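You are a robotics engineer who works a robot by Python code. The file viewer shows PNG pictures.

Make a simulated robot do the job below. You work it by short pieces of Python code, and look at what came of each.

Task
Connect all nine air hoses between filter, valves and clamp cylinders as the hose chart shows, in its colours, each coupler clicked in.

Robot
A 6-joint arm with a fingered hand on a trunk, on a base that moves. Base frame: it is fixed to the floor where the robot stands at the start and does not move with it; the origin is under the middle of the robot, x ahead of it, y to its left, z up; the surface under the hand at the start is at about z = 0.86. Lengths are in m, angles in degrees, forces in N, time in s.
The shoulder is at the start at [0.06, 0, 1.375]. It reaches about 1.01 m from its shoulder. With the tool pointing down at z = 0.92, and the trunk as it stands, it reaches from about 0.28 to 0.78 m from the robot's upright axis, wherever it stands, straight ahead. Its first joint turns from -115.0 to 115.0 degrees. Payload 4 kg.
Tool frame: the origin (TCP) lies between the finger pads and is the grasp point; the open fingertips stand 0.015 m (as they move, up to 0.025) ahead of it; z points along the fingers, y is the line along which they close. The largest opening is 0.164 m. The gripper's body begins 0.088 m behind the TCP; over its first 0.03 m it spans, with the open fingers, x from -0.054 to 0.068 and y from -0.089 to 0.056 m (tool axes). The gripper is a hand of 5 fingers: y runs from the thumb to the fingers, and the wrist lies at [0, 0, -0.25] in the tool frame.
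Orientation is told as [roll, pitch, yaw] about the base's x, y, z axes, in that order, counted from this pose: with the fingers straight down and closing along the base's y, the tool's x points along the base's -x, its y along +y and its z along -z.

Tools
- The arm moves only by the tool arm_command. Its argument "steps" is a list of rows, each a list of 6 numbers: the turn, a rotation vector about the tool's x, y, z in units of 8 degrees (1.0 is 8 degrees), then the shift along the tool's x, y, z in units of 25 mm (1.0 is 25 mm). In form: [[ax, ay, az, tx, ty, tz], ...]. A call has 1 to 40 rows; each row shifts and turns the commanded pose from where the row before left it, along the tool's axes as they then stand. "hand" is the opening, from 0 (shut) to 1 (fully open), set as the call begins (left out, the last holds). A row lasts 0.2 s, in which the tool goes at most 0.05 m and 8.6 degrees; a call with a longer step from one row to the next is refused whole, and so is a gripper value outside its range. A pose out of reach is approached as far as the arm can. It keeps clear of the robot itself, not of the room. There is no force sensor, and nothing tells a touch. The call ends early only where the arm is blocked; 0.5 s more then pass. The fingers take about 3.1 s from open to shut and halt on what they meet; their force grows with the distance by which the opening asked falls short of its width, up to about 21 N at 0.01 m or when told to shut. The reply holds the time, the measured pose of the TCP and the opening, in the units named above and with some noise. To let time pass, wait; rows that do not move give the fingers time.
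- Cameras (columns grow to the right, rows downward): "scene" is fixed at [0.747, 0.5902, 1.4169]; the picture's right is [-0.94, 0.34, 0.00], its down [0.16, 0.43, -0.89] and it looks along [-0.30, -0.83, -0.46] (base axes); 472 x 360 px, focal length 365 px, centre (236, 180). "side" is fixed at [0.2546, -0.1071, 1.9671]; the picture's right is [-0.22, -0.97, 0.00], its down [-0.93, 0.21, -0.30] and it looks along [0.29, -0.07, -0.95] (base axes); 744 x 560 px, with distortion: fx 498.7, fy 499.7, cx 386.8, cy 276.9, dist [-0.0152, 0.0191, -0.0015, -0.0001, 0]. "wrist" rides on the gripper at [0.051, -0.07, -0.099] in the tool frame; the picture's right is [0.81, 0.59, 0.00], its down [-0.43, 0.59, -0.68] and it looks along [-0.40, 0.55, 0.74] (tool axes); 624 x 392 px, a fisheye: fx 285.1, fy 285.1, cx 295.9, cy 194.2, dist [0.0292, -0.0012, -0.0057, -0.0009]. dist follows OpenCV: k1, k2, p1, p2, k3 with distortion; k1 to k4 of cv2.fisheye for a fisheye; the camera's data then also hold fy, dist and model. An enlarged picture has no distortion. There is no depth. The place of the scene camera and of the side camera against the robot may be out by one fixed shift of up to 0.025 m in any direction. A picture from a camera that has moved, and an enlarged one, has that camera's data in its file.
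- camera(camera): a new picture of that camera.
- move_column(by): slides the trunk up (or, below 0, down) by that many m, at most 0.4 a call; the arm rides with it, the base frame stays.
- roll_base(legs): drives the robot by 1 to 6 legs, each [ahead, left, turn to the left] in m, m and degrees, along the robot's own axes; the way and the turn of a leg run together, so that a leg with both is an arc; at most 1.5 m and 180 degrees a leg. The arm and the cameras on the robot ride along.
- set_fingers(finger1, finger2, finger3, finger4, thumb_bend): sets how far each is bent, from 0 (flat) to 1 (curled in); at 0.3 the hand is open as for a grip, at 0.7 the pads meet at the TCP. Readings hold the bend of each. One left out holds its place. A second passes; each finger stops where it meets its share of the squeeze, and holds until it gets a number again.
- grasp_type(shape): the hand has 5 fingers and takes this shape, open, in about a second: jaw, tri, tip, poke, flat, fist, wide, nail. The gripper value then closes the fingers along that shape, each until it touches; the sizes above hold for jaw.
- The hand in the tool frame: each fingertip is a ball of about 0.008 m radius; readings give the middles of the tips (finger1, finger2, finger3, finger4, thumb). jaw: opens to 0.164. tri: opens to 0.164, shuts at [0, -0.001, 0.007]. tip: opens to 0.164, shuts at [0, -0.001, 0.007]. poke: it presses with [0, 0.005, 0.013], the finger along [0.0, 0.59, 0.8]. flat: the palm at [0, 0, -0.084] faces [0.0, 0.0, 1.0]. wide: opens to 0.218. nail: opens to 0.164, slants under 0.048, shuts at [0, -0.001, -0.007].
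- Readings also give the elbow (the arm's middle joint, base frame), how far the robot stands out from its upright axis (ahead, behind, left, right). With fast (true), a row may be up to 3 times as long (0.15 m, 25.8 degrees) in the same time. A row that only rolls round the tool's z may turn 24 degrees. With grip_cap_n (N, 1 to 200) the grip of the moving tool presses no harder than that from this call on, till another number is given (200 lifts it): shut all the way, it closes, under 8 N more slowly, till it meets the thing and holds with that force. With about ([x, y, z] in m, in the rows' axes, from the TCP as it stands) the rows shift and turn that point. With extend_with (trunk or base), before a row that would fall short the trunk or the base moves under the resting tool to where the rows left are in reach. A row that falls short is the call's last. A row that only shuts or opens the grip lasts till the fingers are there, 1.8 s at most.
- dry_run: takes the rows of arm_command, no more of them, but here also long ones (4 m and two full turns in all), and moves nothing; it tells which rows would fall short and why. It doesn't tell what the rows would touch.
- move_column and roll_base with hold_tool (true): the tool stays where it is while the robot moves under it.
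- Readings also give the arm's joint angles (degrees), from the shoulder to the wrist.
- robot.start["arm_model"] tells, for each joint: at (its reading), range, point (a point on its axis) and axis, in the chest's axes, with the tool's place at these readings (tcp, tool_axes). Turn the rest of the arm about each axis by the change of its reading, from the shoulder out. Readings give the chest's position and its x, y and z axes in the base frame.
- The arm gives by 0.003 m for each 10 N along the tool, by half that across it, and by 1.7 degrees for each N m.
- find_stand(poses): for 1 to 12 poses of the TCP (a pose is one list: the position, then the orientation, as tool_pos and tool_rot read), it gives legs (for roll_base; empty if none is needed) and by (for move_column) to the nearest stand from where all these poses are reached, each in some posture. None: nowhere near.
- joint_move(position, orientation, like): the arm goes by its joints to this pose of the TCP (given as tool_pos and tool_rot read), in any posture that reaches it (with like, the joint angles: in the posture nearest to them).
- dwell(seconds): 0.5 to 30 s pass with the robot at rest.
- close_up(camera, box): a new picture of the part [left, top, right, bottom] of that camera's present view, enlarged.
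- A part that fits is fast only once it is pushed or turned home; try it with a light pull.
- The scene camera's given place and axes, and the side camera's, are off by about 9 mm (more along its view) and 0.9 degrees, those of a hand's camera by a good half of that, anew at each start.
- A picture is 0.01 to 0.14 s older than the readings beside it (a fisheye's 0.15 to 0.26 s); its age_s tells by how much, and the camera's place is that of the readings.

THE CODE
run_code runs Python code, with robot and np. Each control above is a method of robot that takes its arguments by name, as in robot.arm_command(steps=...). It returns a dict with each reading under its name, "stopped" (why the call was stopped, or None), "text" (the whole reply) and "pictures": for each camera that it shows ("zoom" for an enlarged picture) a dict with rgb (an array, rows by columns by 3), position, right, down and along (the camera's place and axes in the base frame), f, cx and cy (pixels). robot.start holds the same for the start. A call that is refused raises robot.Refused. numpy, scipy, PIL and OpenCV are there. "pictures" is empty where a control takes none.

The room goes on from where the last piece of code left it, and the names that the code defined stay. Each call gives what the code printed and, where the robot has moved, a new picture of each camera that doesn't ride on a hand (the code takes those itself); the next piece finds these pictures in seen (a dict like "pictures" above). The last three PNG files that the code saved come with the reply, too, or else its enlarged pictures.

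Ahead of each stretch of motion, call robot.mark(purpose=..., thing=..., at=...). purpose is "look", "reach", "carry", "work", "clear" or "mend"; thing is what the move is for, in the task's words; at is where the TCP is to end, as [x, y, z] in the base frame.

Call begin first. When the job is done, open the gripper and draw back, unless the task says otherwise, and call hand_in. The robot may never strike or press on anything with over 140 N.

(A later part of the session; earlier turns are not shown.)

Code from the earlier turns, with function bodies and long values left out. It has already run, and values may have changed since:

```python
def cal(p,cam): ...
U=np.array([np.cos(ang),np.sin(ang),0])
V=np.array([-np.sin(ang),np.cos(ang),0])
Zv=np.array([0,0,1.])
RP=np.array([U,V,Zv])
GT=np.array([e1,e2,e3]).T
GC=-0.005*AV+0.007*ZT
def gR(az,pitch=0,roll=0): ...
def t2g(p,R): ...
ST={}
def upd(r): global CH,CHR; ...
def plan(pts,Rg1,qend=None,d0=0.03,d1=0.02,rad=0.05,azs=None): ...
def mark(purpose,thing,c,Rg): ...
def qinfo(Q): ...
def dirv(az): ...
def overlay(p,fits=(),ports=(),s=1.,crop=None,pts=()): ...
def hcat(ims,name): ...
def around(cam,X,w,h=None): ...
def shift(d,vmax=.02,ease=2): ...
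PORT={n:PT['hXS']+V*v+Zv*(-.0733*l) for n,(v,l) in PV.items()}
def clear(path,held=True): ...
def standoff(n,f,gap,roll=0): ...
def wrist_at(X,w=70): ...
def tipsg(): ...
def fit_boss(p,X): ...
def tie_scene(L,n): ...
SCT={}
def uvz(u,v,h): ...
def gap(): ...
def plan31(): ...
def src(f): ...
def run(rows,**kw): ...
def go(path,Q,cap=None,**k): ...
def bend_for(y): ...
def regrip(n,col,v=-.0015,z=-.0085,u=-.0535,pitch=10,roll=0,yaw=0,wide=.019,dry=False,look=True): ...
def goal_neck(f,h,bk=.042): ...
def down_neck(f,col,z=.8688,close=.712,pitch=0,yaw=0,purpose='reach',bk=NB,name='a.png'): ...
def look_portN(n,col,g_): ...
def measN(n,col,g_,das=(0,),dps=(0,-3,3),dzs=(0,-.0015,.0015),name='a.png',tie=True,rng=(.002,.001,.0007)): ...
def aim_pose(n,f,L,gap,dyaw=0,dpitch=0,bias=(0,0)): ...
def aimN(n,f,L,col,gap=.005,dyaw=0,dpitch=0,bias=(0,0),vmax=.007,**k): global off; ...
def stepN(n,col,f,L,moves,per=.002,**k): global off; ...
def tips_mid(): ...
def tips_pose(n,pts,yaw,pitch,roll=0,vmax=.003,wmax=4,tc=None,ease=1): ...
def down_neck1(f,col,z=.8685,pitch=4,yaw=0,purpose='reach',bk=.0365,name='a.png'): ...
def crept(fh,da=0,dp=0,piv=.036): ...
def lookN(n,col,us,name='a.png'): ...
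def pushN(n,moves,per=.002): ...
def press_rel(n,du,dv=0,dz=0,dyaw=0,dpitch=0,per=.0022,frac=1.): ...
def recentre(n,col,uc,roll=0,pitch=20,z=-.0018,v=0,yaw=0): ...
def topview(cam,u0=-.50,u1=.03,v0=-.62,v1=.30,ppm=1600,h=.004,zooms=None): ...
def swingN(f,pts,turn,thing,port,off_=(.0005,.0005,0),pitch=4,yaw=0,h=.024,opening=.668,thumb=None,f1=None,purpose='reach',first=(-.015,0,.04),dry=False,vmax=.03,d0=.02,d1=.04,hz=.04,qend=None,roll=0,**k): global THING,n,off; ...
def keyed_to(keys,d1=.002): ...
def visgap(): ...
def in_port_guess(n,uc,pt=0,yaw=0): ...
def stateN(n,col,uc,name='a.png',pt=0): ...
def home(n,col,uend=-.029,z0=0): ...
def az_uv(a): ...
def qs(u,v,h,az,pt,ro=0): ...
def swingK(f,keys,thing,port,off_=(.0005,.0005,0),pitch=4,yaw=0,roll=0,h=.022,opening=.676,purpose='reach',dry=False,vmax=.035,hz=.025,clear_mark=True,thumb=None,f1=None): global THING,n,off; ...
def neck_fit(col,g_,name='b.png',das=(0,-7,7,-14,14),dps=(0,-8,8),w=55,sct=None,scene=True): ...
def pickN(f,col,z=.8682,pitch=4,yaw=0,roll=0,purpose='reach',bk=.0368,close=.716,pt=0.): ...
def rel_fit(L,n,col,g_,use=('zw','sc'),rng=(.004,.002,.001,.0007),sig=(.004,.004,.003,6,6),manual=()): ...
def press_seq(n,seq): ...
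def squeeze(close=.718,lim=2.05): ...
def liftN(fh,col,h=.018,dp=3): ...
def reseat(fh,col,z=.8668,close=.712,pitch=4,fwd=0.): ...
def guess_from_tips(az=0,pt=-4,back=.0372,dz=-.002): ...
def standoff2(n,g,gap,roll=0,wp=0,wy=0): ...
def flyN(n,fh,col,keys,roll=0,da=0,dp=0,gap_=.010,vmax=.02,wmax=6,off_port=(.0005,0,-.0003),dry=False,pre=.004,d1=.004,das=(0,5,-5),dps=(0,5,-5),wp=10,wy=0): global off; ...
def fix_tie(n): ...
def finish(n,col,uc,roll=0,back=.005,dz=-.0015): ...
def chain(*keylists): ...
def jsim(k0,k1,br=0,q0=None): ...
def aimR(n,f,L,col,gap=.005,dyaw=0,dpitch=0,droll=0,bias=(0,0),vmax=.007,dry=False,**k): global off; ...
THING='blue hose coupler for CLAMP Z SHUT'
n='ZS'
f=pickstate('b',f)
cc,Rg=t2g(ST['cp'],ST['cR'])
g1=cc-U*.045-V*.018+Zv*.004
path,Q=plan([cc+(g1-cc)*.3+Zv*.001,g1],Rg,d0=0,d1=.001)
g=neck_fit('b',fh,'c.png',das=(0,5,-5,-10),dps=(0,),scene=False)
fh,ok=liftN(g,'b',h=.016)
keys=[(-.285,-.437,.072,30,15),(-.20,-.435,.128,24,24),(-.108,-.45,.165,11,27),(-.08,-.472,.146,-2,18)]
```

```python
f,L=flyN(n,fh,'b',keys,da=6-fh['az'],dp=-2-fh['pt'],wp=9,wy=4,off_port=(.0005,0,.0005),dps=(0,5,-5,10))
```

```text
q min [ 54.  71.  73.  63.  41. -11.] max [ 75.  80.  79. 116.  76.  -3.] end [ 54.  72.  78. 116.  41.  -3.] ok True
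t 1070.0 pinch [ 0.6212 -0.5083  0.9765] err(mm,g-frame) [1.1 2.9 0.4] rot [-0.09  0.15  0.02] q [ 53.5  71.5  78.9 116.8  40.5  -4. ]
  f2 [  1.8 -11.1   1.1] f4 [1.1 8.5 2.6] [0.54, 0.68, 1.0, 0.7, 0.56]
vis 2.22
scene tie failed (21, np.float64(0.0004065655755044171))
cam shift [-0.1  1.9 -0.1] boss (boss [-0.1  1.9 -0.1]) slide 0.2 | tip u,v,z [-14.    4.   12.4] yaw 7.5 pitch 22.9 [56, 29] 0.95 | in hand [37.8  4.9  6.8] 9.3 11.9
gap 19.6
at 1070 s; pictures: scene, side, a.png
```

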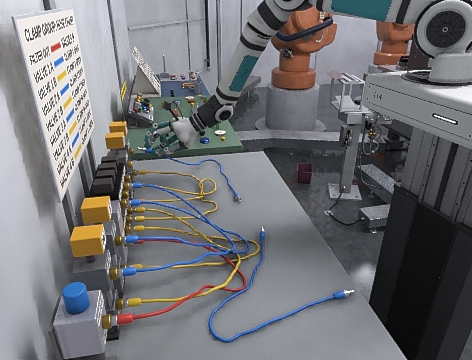

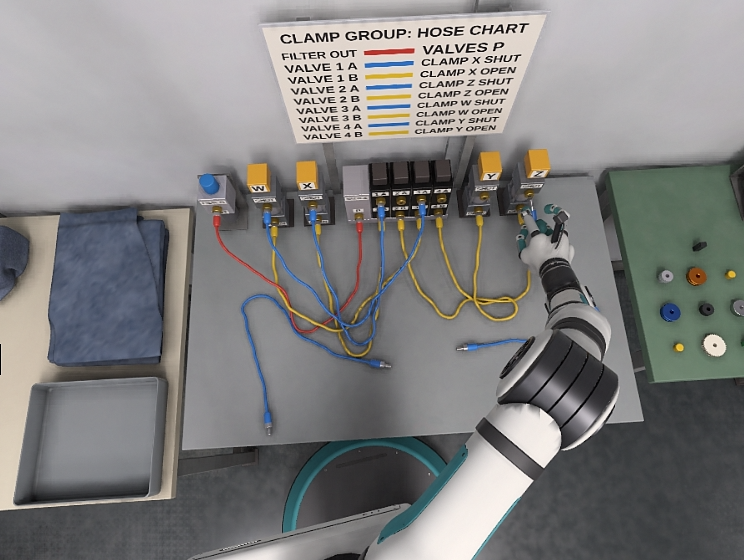

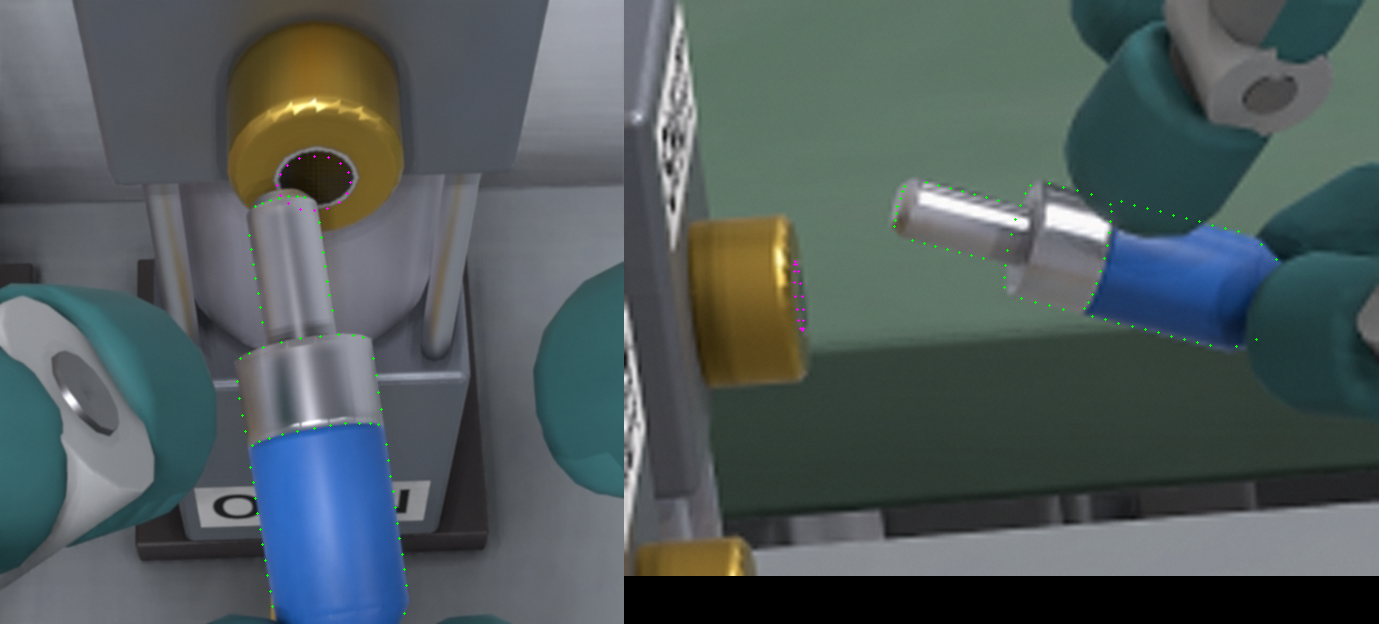

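```python
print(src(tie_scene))
keys=[(-.082,-.45,.155,6,22),(-.092,-.385,.19,21,29),(-.085,-.44,.172,6,23),(-.08,-.475,.146,-5,17)]
g0=dict(f['g'])
flyN(n,g0,'b',keys,da=9-g0['az'],dp=2-g0['pt'],wp=11,wy=6,dry=True,off_port=(.0005,0,.0005),gap_=.011)
```

```text
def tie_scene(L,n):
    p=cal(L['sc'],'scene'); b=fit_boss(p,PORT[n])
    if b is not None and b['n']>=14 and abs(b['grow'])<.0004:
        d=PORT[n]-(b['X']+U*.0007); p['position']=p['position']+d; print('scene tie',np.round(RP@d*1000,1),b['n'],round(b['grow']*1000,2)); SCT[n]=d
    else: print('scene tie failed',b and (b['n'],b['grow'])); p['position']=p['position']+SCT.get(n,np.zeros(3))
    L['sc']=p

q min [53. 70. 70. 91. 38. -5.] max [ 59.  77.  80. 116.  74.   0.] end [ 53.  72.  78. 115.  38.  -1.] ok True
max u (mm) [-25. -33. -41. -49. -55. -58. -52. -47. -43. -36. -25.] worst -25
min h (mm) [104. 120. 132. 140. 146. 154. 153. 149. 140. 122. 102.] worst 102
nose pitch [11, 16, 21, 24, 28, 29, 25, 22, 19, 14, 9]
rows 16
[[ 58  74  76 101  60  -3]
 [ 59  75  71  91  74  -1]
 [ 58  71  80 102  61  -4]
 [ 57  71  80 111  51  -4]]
at 1070 s; pictures: none, as the robot has not moved
```

```python
f,L=flyN(n,g0,'b',keys,da=9-g0['az'],dp=2-g0['pt'],wp=11,wy=6,off_port=(.0005,.001,.0005),gap_=.011,dps=(0,5,-5,10),vmax=.018)
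```

```text
q min [53. 70. 70. 91. 38. -5.] max [ 59.  77.  81. 116.  74.   0.] end [ 53.  72.  78. 115.  38.  -1.] ok True
t 1074.3 pinch [ 0.6206 -0.5116  0.9721] err(mm,g-frame) [ 0.8  1.6 -1.6] rot [-0.07 -0.02  0.26] q [ 53.1  71.3  78.3 115.3  38.   -1.5]
  f2 [ 1.8 -9.8  0.9] f4 [1.1 8.5 2.6] [0.54, 0.68, 1.0, 0.7, 0.56]
vis 1.13
scene tie failed (15, np.float64(0.00043715321047948895))
cam shift [-0.4  1.1 -0.3] hole (boss [-0.1  1.2 -0.1]) slide 1.6 | tip u,v,z [-11.5   3.9   5.6] yaw 9.0 pitch 21.1 [61, 33] 0.97 | in hand [39.6  7.1  3.9] 11.8 12.2
gap 18.4
at 1074 s; pictures: scene, side, a.png
```

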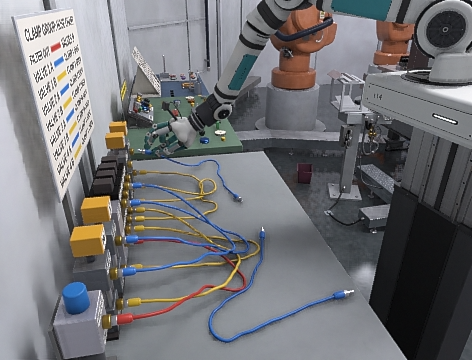

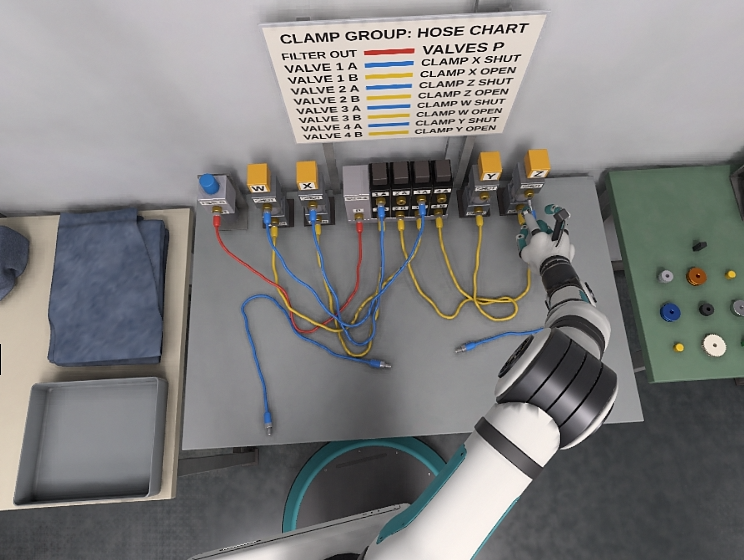

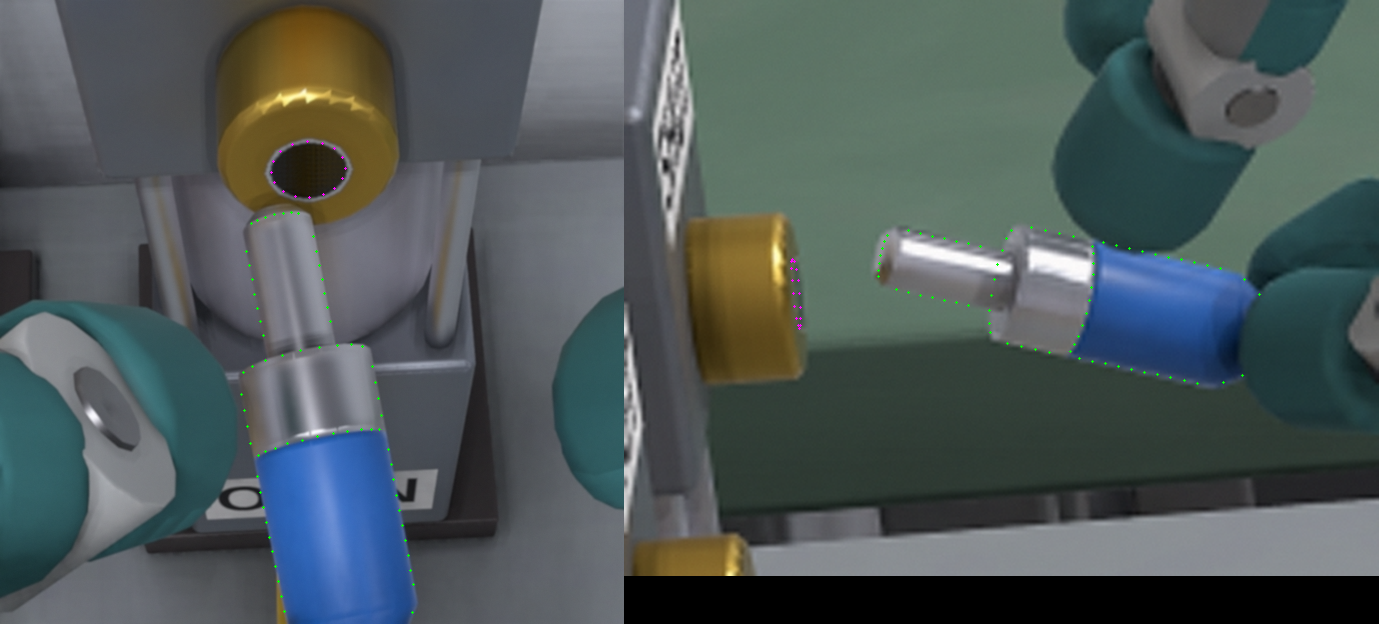

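```python
keys=[(-.075,-.52,.09,-6,12),(-.088,-.558,.04,0,9),(-.09,-.562,.0125,2,5)]
path,Q,ix=keyed_to(keys); qinfo(Q); clear(path)
mark('mend',THING,uvz(*keys[-1][:3]),gR(2,5)); go(path,Q,vmax=.016,wmax=6,ease=2); tipsg()
off=np.array([.0005,.0005,0])
g=neck_fit('b',dict(c=np.array([.039,.006,-.004]),az=10,pt=0),'c.png',das=(0,6,-6),dps=(0,6),scene=False)
topview('side',-.55,.03,-.72,.1,1100).save('b.png')
```

```text
q min [53. 72. 29. 72. 38. -1.] max [ 62. 101.  78. 115.  49.  29.] end [ 62. 101.  29.  72.  49.  29.] ok True
max u (mm) [-25. -28. -31. -35. -38. -41. -43. -46. -48. -50. -51.] worst -25
min h (mm) [102.  95.  88.  80.  71.  61.  51.  40.  28.  16.   3.] worst 3
nose pitch [9, 10, 11, 12, 12, 12, 11, 10, 9, 7, 5]
t 1077.0 pinch [ 0.5829 -0.5838  0.8738] err(mm,g-frame) [2.  0.9 0.1] rot [-0.18  0.15 -0.01] q [61.5 99.8 31.7 73.2 48.1 27.9]
  f2 [ 1.8 -9.8  0.9] f4 [1.9 8.2 2.8] [0.54, 0.68, 1.0, 0.7, 0.56]
in hand: collar [39.5  0.  -7.6] yaw 0.2 pitch -9.3 | world pitch -4.3 | rear from tips [ 5.7  0.7 -4.2] [61] 0.95 gap 18.1 vis 1.0
at 1077 s; pictures: scene, side, c.png, b.png
```

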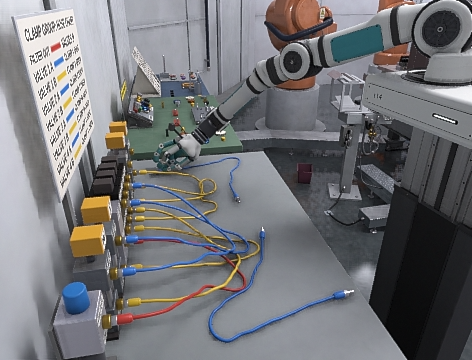

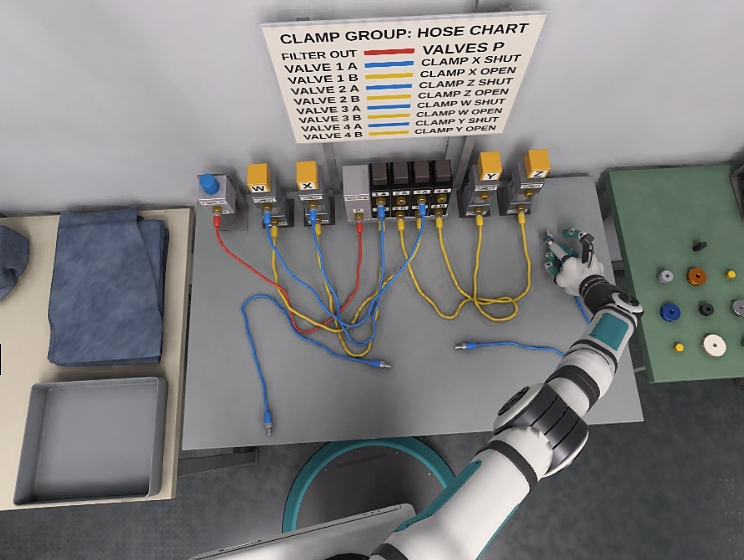

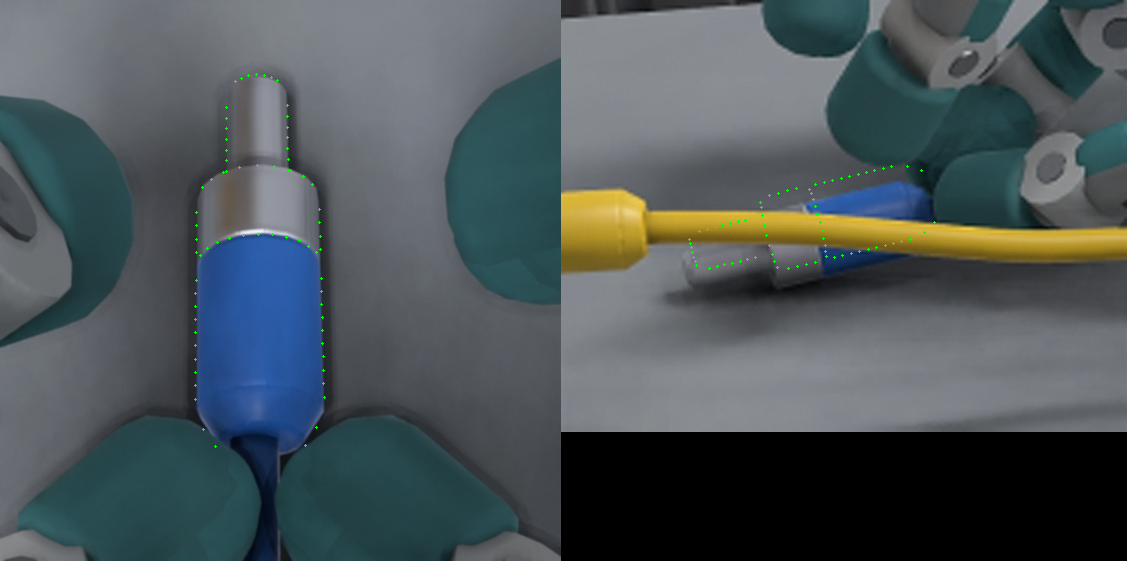

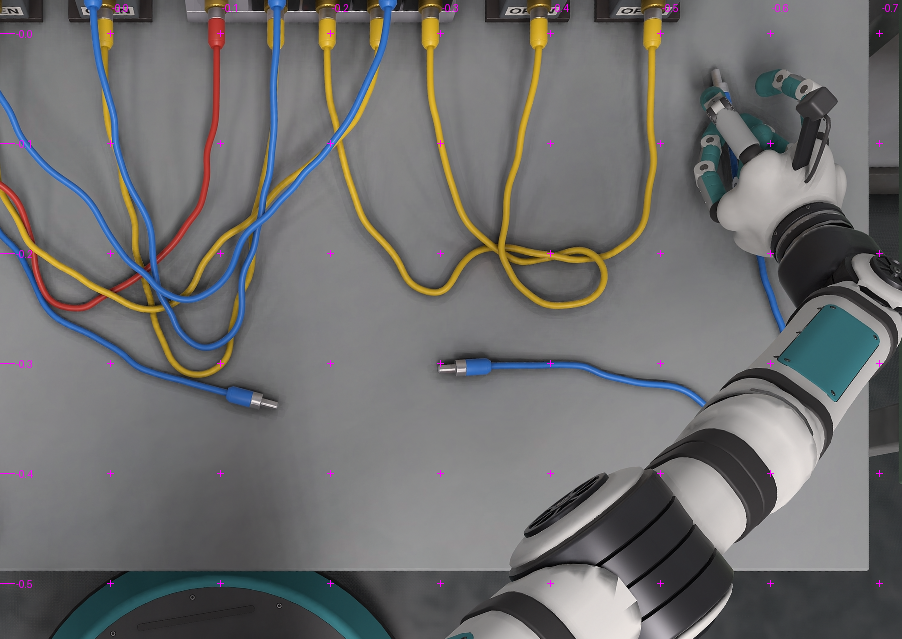

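```python
upd(robot.set_fingers(finger2=.680,finger4=.680))
cc,Rg=t2g(ST['cp'],ST['cR']); g1=cc.copy(); g1[2]=.8668
path,Q=plan([g1+dirv(2)*.001],gR(2,4),d0=0,d1=.001); go(path,Q,vmax=.003,wmax=4,ease=1); tipsg()
g=neck_fit('b',dict(c=np.array([.037,0,-.002]),az=0,pt=-4),'a.png',das=(0,5,-5),dps=(0,),scene=False)
```

```text
t 1078.9 pinch [ 0.5848 -0.5836  0.8677] err(mm,g-frame) [3.  1.1 0.8] rot [-0.25  0.28 -0.07] q [ 61.2 101.2  29.3  71.3  47.7  30. ]
  f2 [  0.5 -10.4   1.8] f4 [ 0.3 11.2  2.5] [0.54, 0.68, 1.0, 0.68, 0.56]
in hand: collar [39.3 -0.3 -1.4] yaw -0.4 pitch -4.2 | world pitch -0.2 | rear from tips [ 6.6 -0.5 -1.2] [67] 0.97 gap 21.7 vis 4.8
at 1079 s; pictures: scene, side, a.png
```

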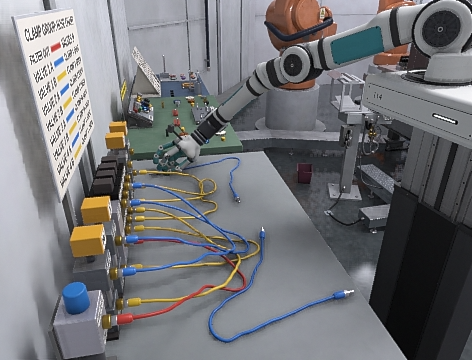

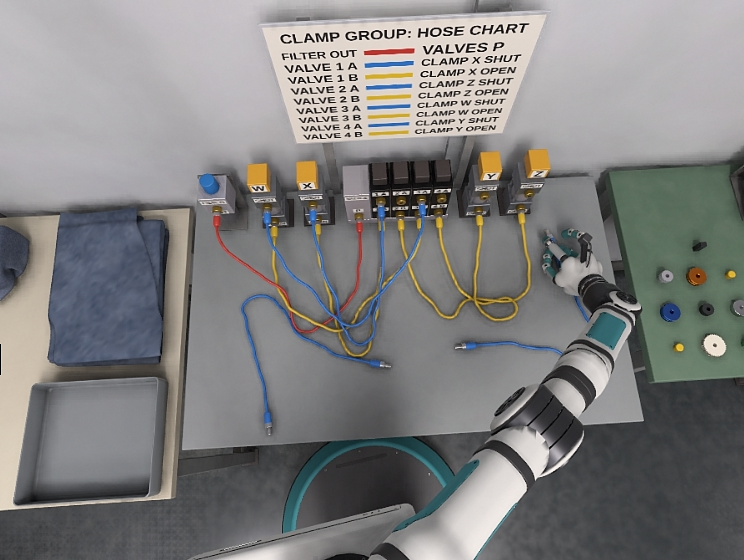

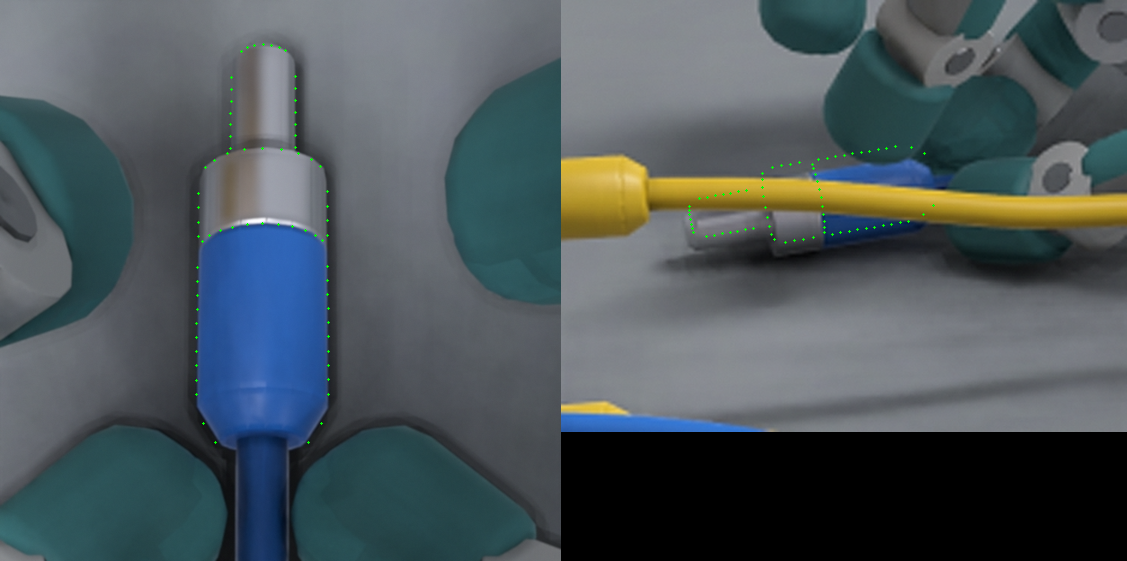

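```python
shift(dirv(2)*.0024,vmax=.003,ease=1)
v=squeeze(.715,2.6)
fh=neck_fit('b',dict(c=np.array([.039,0,-.002]),az=0,pt=-4),'b.png',das=(0,5,-5),dps=(0,),scene=False)
if v<2.8: fh,ok=liftN(fh,'b',h=.018,dp=5)
```

```text
t 1079.6 pinch [ 0.5865 -0.583   0.8664] err(mm,g-frame) [ 2.3  1.7 -0.5] rot [-0.25  0.28 -0.07] q [ 61.1 102.1  27.6  70.6  47.9  31.2]
  f2 [ 2.2 -8.1  2.1] f4 [ 3.2 10.6  2.2] [0.54, 0.7, 1.0, 0.68, 0.56]
  vis 1.54
in hand: collar [39.2 -0.4 -0.2] yaw -2.3 pitch -3.9 | world pitch 0.1 | rear from tips [ 4.2 -0.4 -0.1] [66] 0.97 gap 18.8 vis 1.2
t 1082.9 pinch [ 0.5847 -0.5842  0.8848] err(mm,g-frame) [ 0.5  0.5 -0.1] rot [-0.02  0.13 -0.06] q [62.1 99.5 32.9 78.5 50.2 23.5]
  f2 [ 1.4 -9.4  1.1] f4 [1.9 9.8 1.8] [0.54, 0.69, 1.0, 0.69, 0.56]
in hand: collar [38.7 -2.  -5.5] yaw -3.6 pitch -8.1 | world pitch 0.9 | rear from tips [ 5.1 -0.1 -2.3] [63] 0.99 gap 19.2 vis 2.7
held True
at 1083 s; pictures: scene, side, b.png, c.png
```

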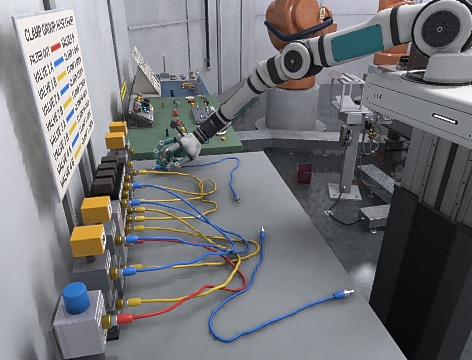

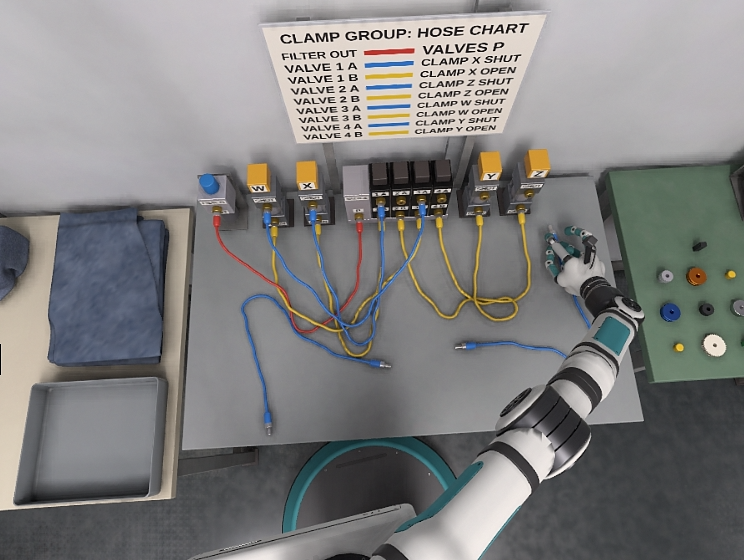

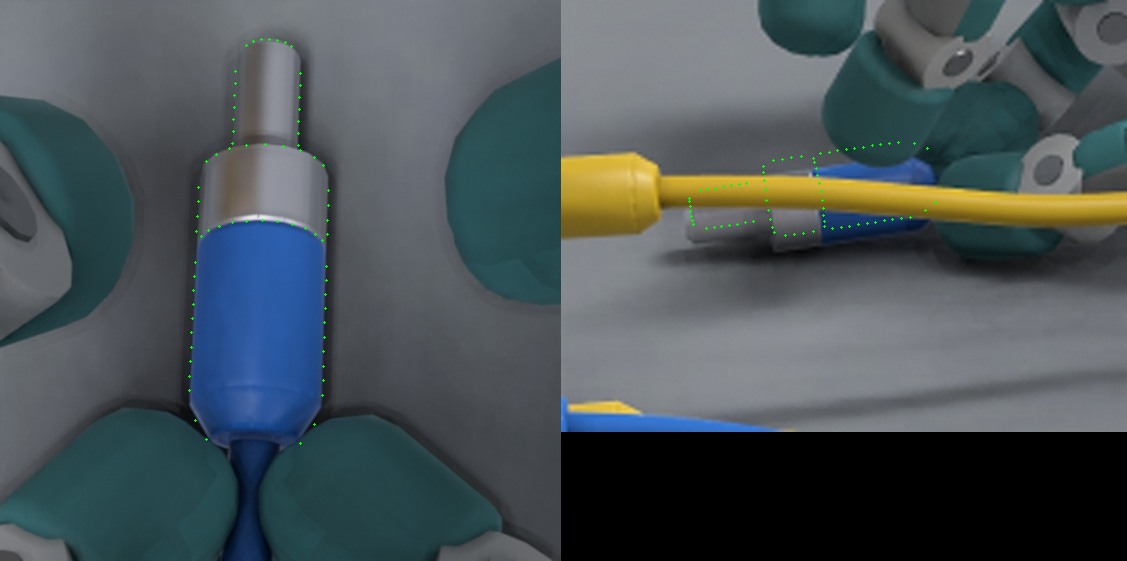

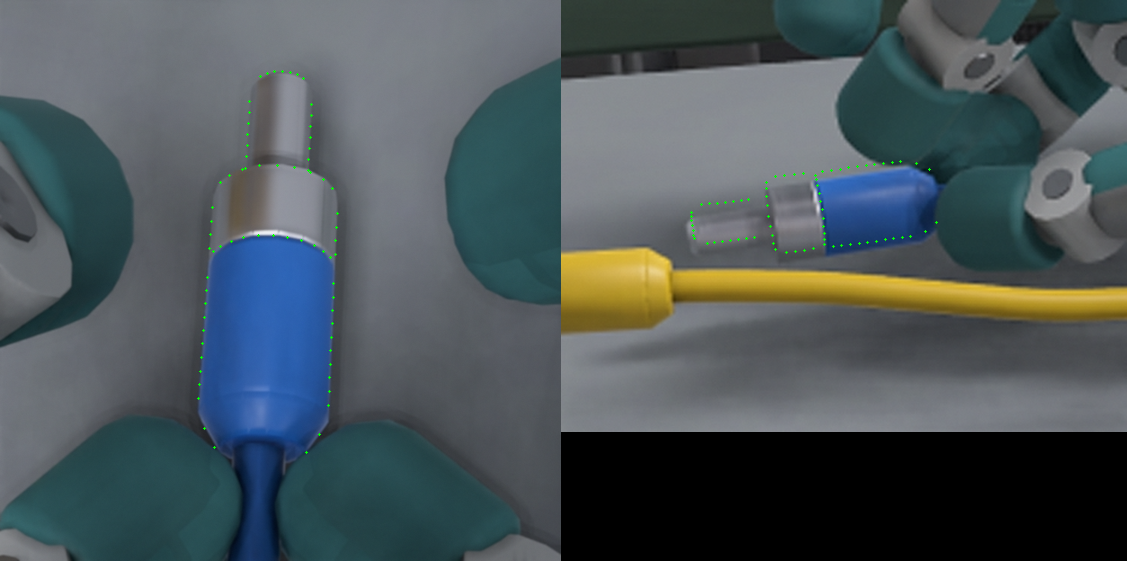

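```python
def tie_scene(L,n):
    p=cal(L['sc'],'scene'); b=fit_boss(p,PORT[n])
    if b is not None and b['n']>=14 and abs(b['grow'])<.0006:
        d=RP@(PORT[n]-(b['X']+U*.0007)); print('scene tie',np.round(d*1000,1),b['n'],round(b['grow']*1000,2)); d[0]=0; d=RP.T@d; p['position']=p['position']+d; SCT[n]=d
    else: print('scene tie failed',b and (b['n'],b['grow'])); p['position']=p['position']+SCT.get(n,np.zeros(3))
    L['sc']=p
keys=[(-.087,-.545,.075,3,19),(-.078,-.50,.128,2,27),(-.074,-.478,.136,-2,26)]
f,L=flyN(n,fh,'b',keys,da=5,dp=2,wp=15,wy=5,off_port=(.0003,.001,0),gap_=.009,dps=(0,4,-4,8),vmax=.015,pre=.003)
```

```text
q min [56. 79. 31. 78. 51. -8.] max [ 63. 101.  72. 115.  63.  25.] end [ 56.  79.  71. 115.  53.  -7.] ok True
t 1086.3 pinch [ 0.6236 -0.5119  0.9691] err(mm,g-frame) [ 1.2  2.1 -1. ] rot [ 0.11 -0.05 -0.08] q [ 56.4  78.9  71.9 115.4  53.2  -7.3]
  f2 [ 1.4 -9.4  1.1] f4 [1.9 9.8 1.8] [0.54, 0.69, 1.0, 0.69, 0.56]
vis 2.79
scene tie [0.8 0.  0.2] 22 0.37
cam shift [-0.8  0.5 -1. ] hole (boss [-0.5  0.5 -0.6]) slide 0.8 | tip u,v,z [-10.8   6.9  -0.2] yaw 12.5 pitch 15.3 [56, 42] 0.95 | in hand [38.8  5.7 -3.5] 8.6 -5.6
gap 19.2
at 1086 s; pictures: scene, side, a.png
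```

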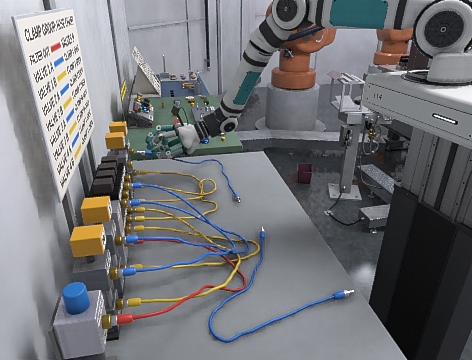

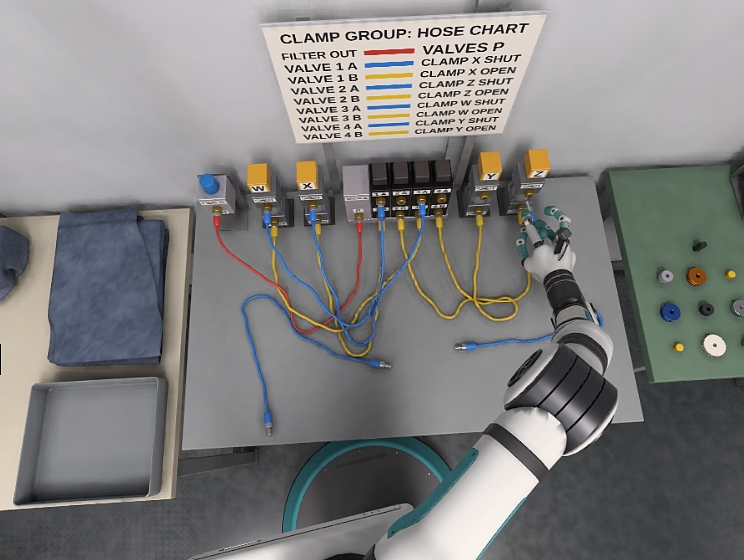

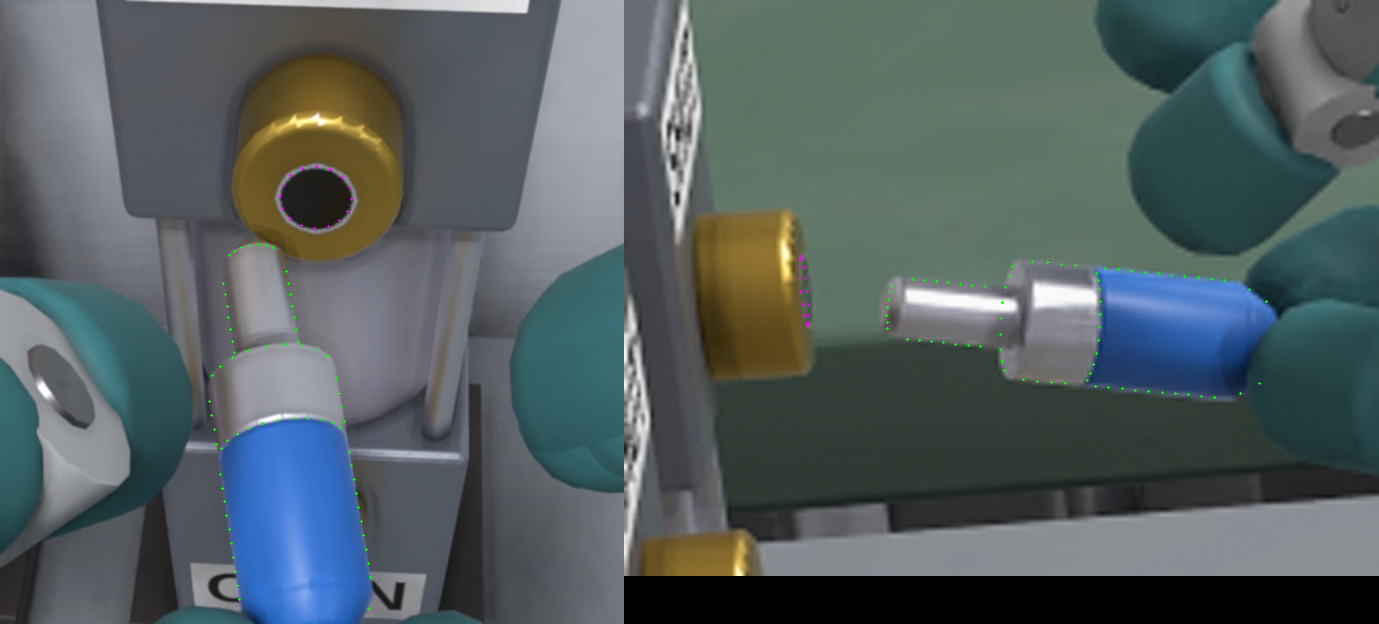

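```python
f,L=aimR(n,f,L,'b',gap=.0042,dyaw=-7,dpitch=-4,das=(0,3),rng=(.003,.002,.001,.0007)); print('vis %.2f'%visgap())
```

```text
q min [ 54.  75.  71. 115.  46. -10.] max [ 57.  79.  77. 124.  53.  -7.] end [ 54.  75.  77. 124.  46. -10.] ok True
t 1087.4 pinch [ 0.6266 -0.5133  0.9748] err(mm,g-frame) [0.1 1.8 1.4] rot [-0.3   0.38  0.14] q [ 53.5  74.6  77.5 124.4  45.9 -10.2]
  f2 [ 1.4 -9.4  1.1] f4 [1.9 9.8 1.8] [0.54, 0.69, 1.0, 0.69, 0.56]
cam shift [1.3 0.1 1.3] hole (boss [1.7 0.1 1.7]) slide -0.7 | tip u,v,z [-3.9  0.9  3.7] yaw 6.3 pitch 13.5 [63, 31] 0.99 | in hand [38.5  6.2 -1.5] 9.6 -3.5
gap 19.2
vis 2.60
at 1088 s; pictures: scene, side, a.png
```

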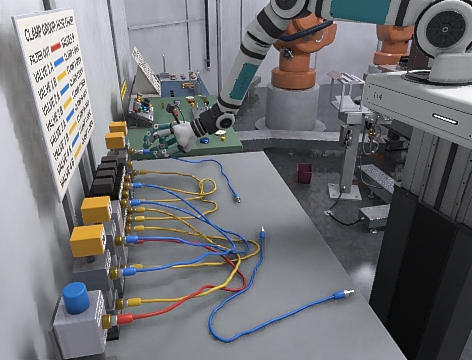

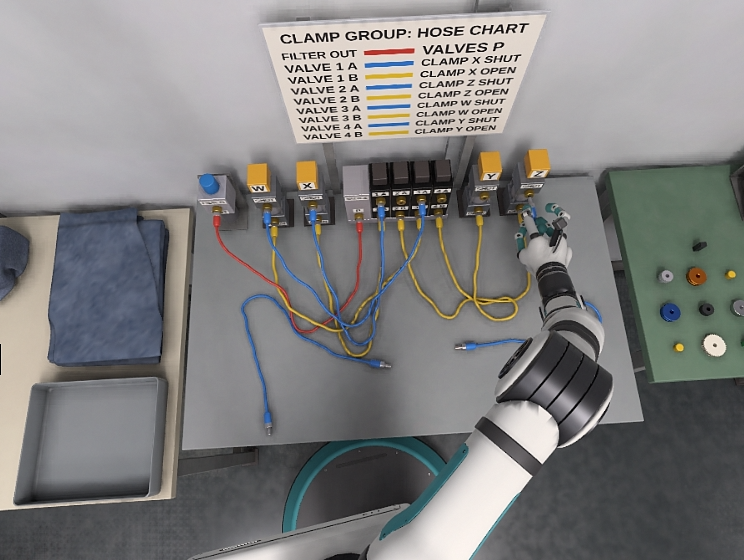

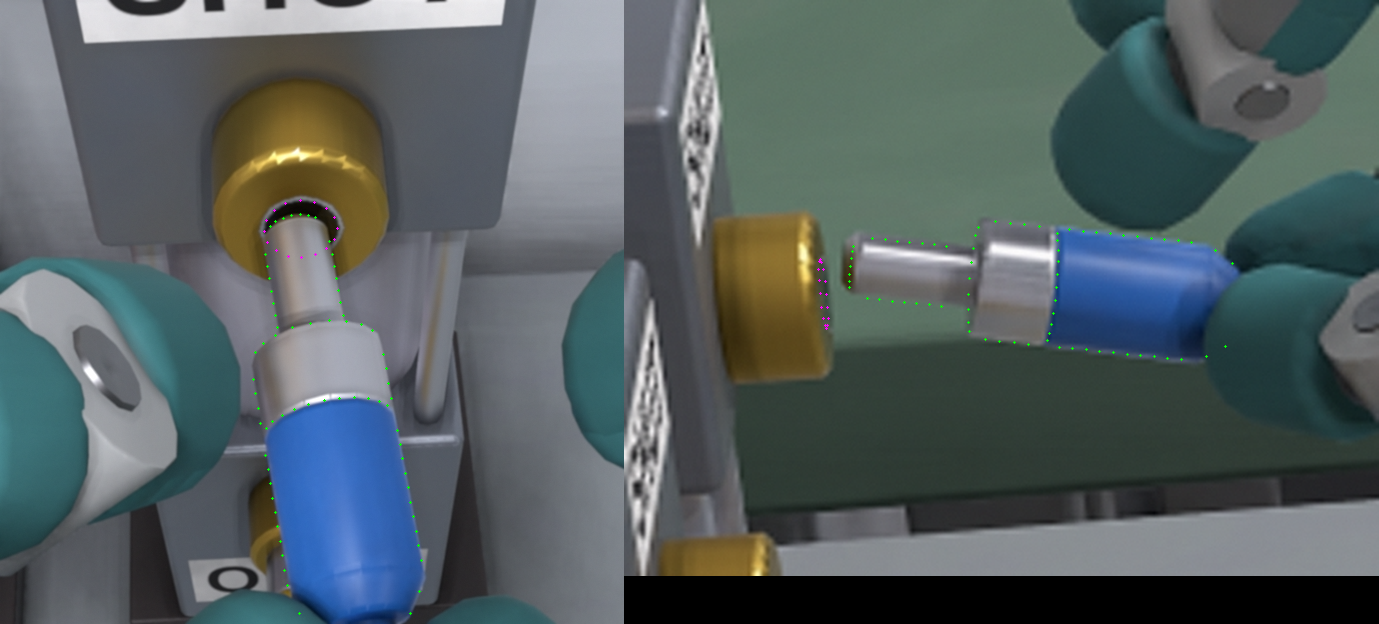

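```python
f,L=aimR(n,f,L,'b',gap=.003,dyaw=0,dpitch=0,bias=(0,-.0003),rng=(.003,.002,.001,.0007)); print('vis %.2f'%visgap())
```

```text
q min [ 54.  75.  76. 124.  46. -10.] max [ 54.  76.  77. 124.  46. -10.] end [ 54.  76.  76. 124.  46. -10.] ok True
t 1088.6 pinch [ 0.6275 -0.5142  0.9697] err(mm,g-frame) [-0.1  1.9  0.3] rot [-0.3   0.38  0.14] q [ 53.6  75.2  76.9 124.3  46.  -10.2]
  f2 [  1.4 -10.4   2. ] f4 [1.9 9.8 1.8] [0.54, 0.69, 1.0, 0.69, 0.56]
cam shift [-1.1  0.6 -1.2] hole (boss [-0.9  0.6 -0.9]) slide 0.1 | tip u,v,z [-3.6 -1.  -2.4] yaw 5.1 pitch 12.2 [61, 38] 0.99 | in hand [38.8  4.9 -2.1] 8.4 -4.8
gap 20.2
vis 2.49
at 1089 s; pictures: scene, side, a.png
```

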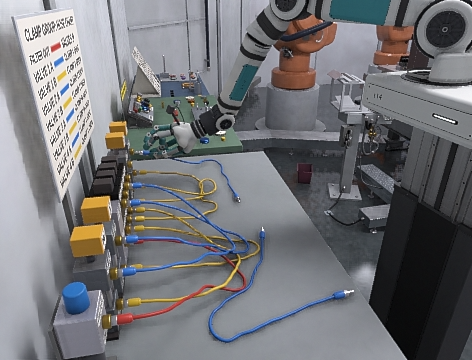

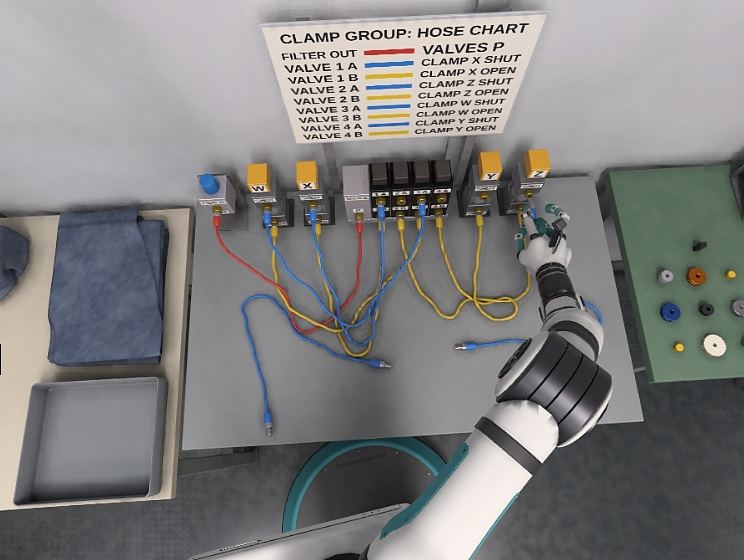

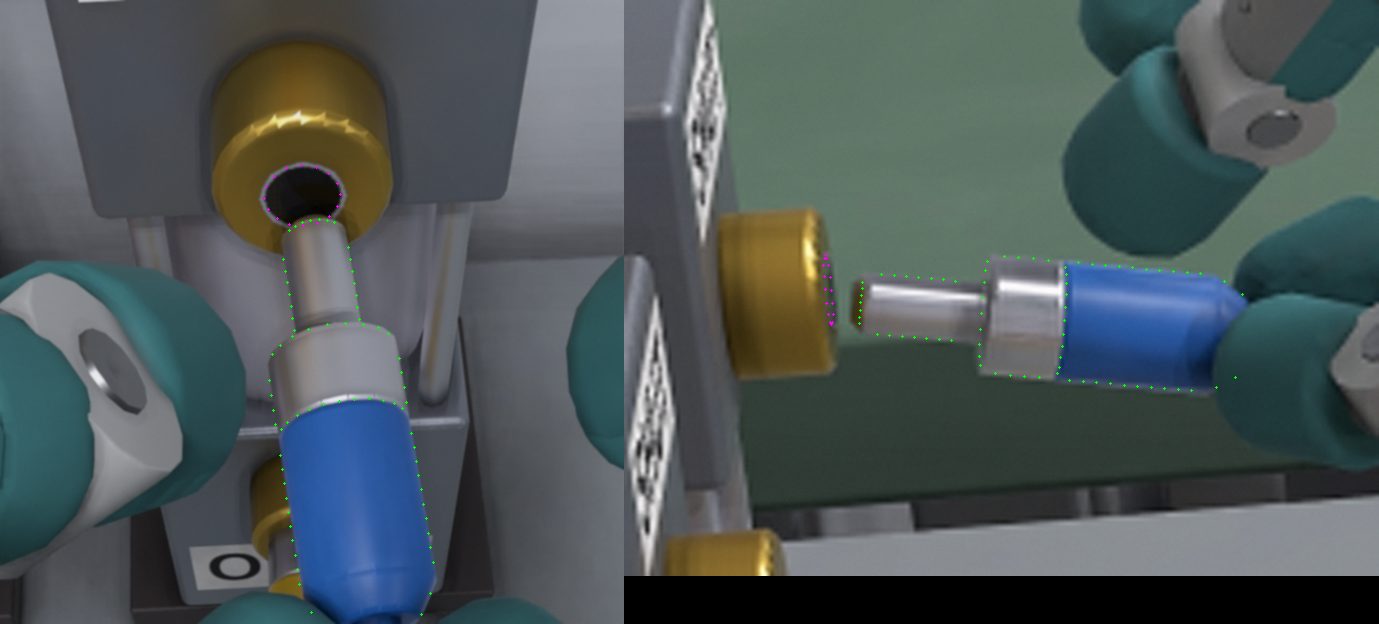

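```python
off=off+L['d']; L['d']=np.zeros(3)
press_seq(n,[(1.5,.7,1.7,0,0)])
f,L=measN(n,'b',f['g'],tie=False,dps=(0,),dzs=(0,),rng=(.003,.002,.001,.0007)); print('vis %.2f'%visgap())
```

```text
t 1089.3 pinch [ 0.6293 -0.5149  0.971 ] err(mm,g-frame) [ 0.3  0.9 -0.2] rot [-0.3   0.38  0.14] q [ 53.4  75.2  76.7 124.3  45.8 -10.1]
  f2 [  1.4 -10.4   2. ] f4 [1.4 9.3 1.6] [0.54, 0.69, 1.0, 0.69, 0.56]
   tips mid (reading) [-53.   -6.2 -10.5] f2 [-53.7 -16.  -10.3] f4 [-52.4   3.6 -10.6]
cam shift [ 0.3 -0.8  0.3] hole (boss [ 0.6 -0.7  0.6]) slide 0.2 | tip u,v,z [-1.8  0.3 -0.5] yaw 6.2 pitch 11.9 [62, 30] 0.93 | in hand [38.7  6.  -2.1] 9.6 -5.1
gap 19.7
vis 2.03
at 1090 s; pictures: scene, side, a.png
```

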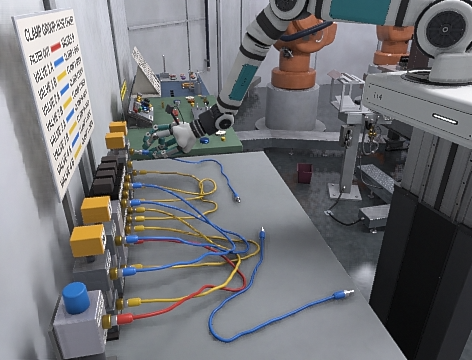

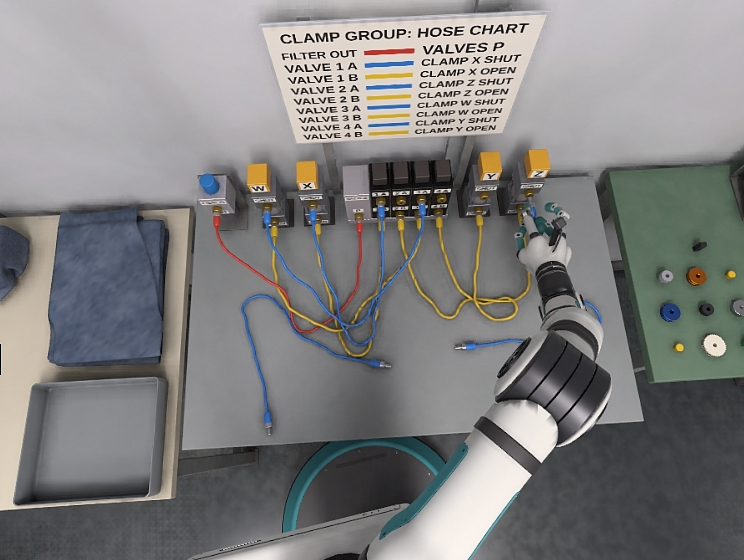

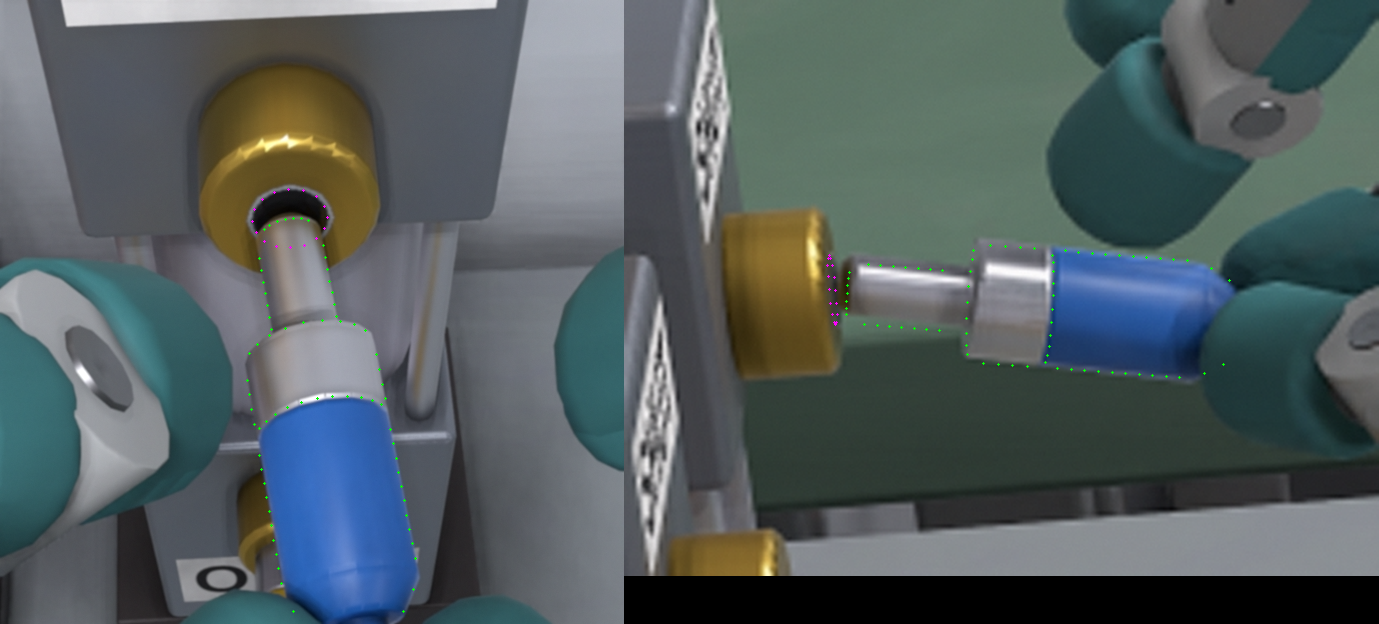

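```python
off=off+L['d']; L['d']=np.zeros(3)
press_seq(n,[(2.2,-.2,0,0,0),(2.4,.1,.2,0,0)])
z1=wrist_at(PORT[n]-U*.02,125); z2=around('scene',PORT[n]-U*.02,30)
hcat([overlay(z1,s=1),overlay(z2,s=1.5)],'a.png'); print('gap %.1f'%gap(),'vis %.2f'%visgap())
```

```text
t 1090.7 pinch [ 0.6326 -0.5153  0.9699] err(mm,g-frame) [-1.4  1.  -1. ] rot [-0.3   0.38  0.14] q [ 53.2  75.5  76.  124.2  45.3  -9.6]
  f2 [ 2.2 -9.4 -0.2] f4 [0.5 7.9 2.2] [0.54, 0.68, 1.0, 0.7, 0.56]
   tips mid (reading) [-49.5  -6.3 -12.3] f2 [-48.9 -15.  -13.3] f4 [-50.2   2.5 -11.4]
gap 17.6 vis 0.90
at 1091 s; pictures: scene, side, a.png
```

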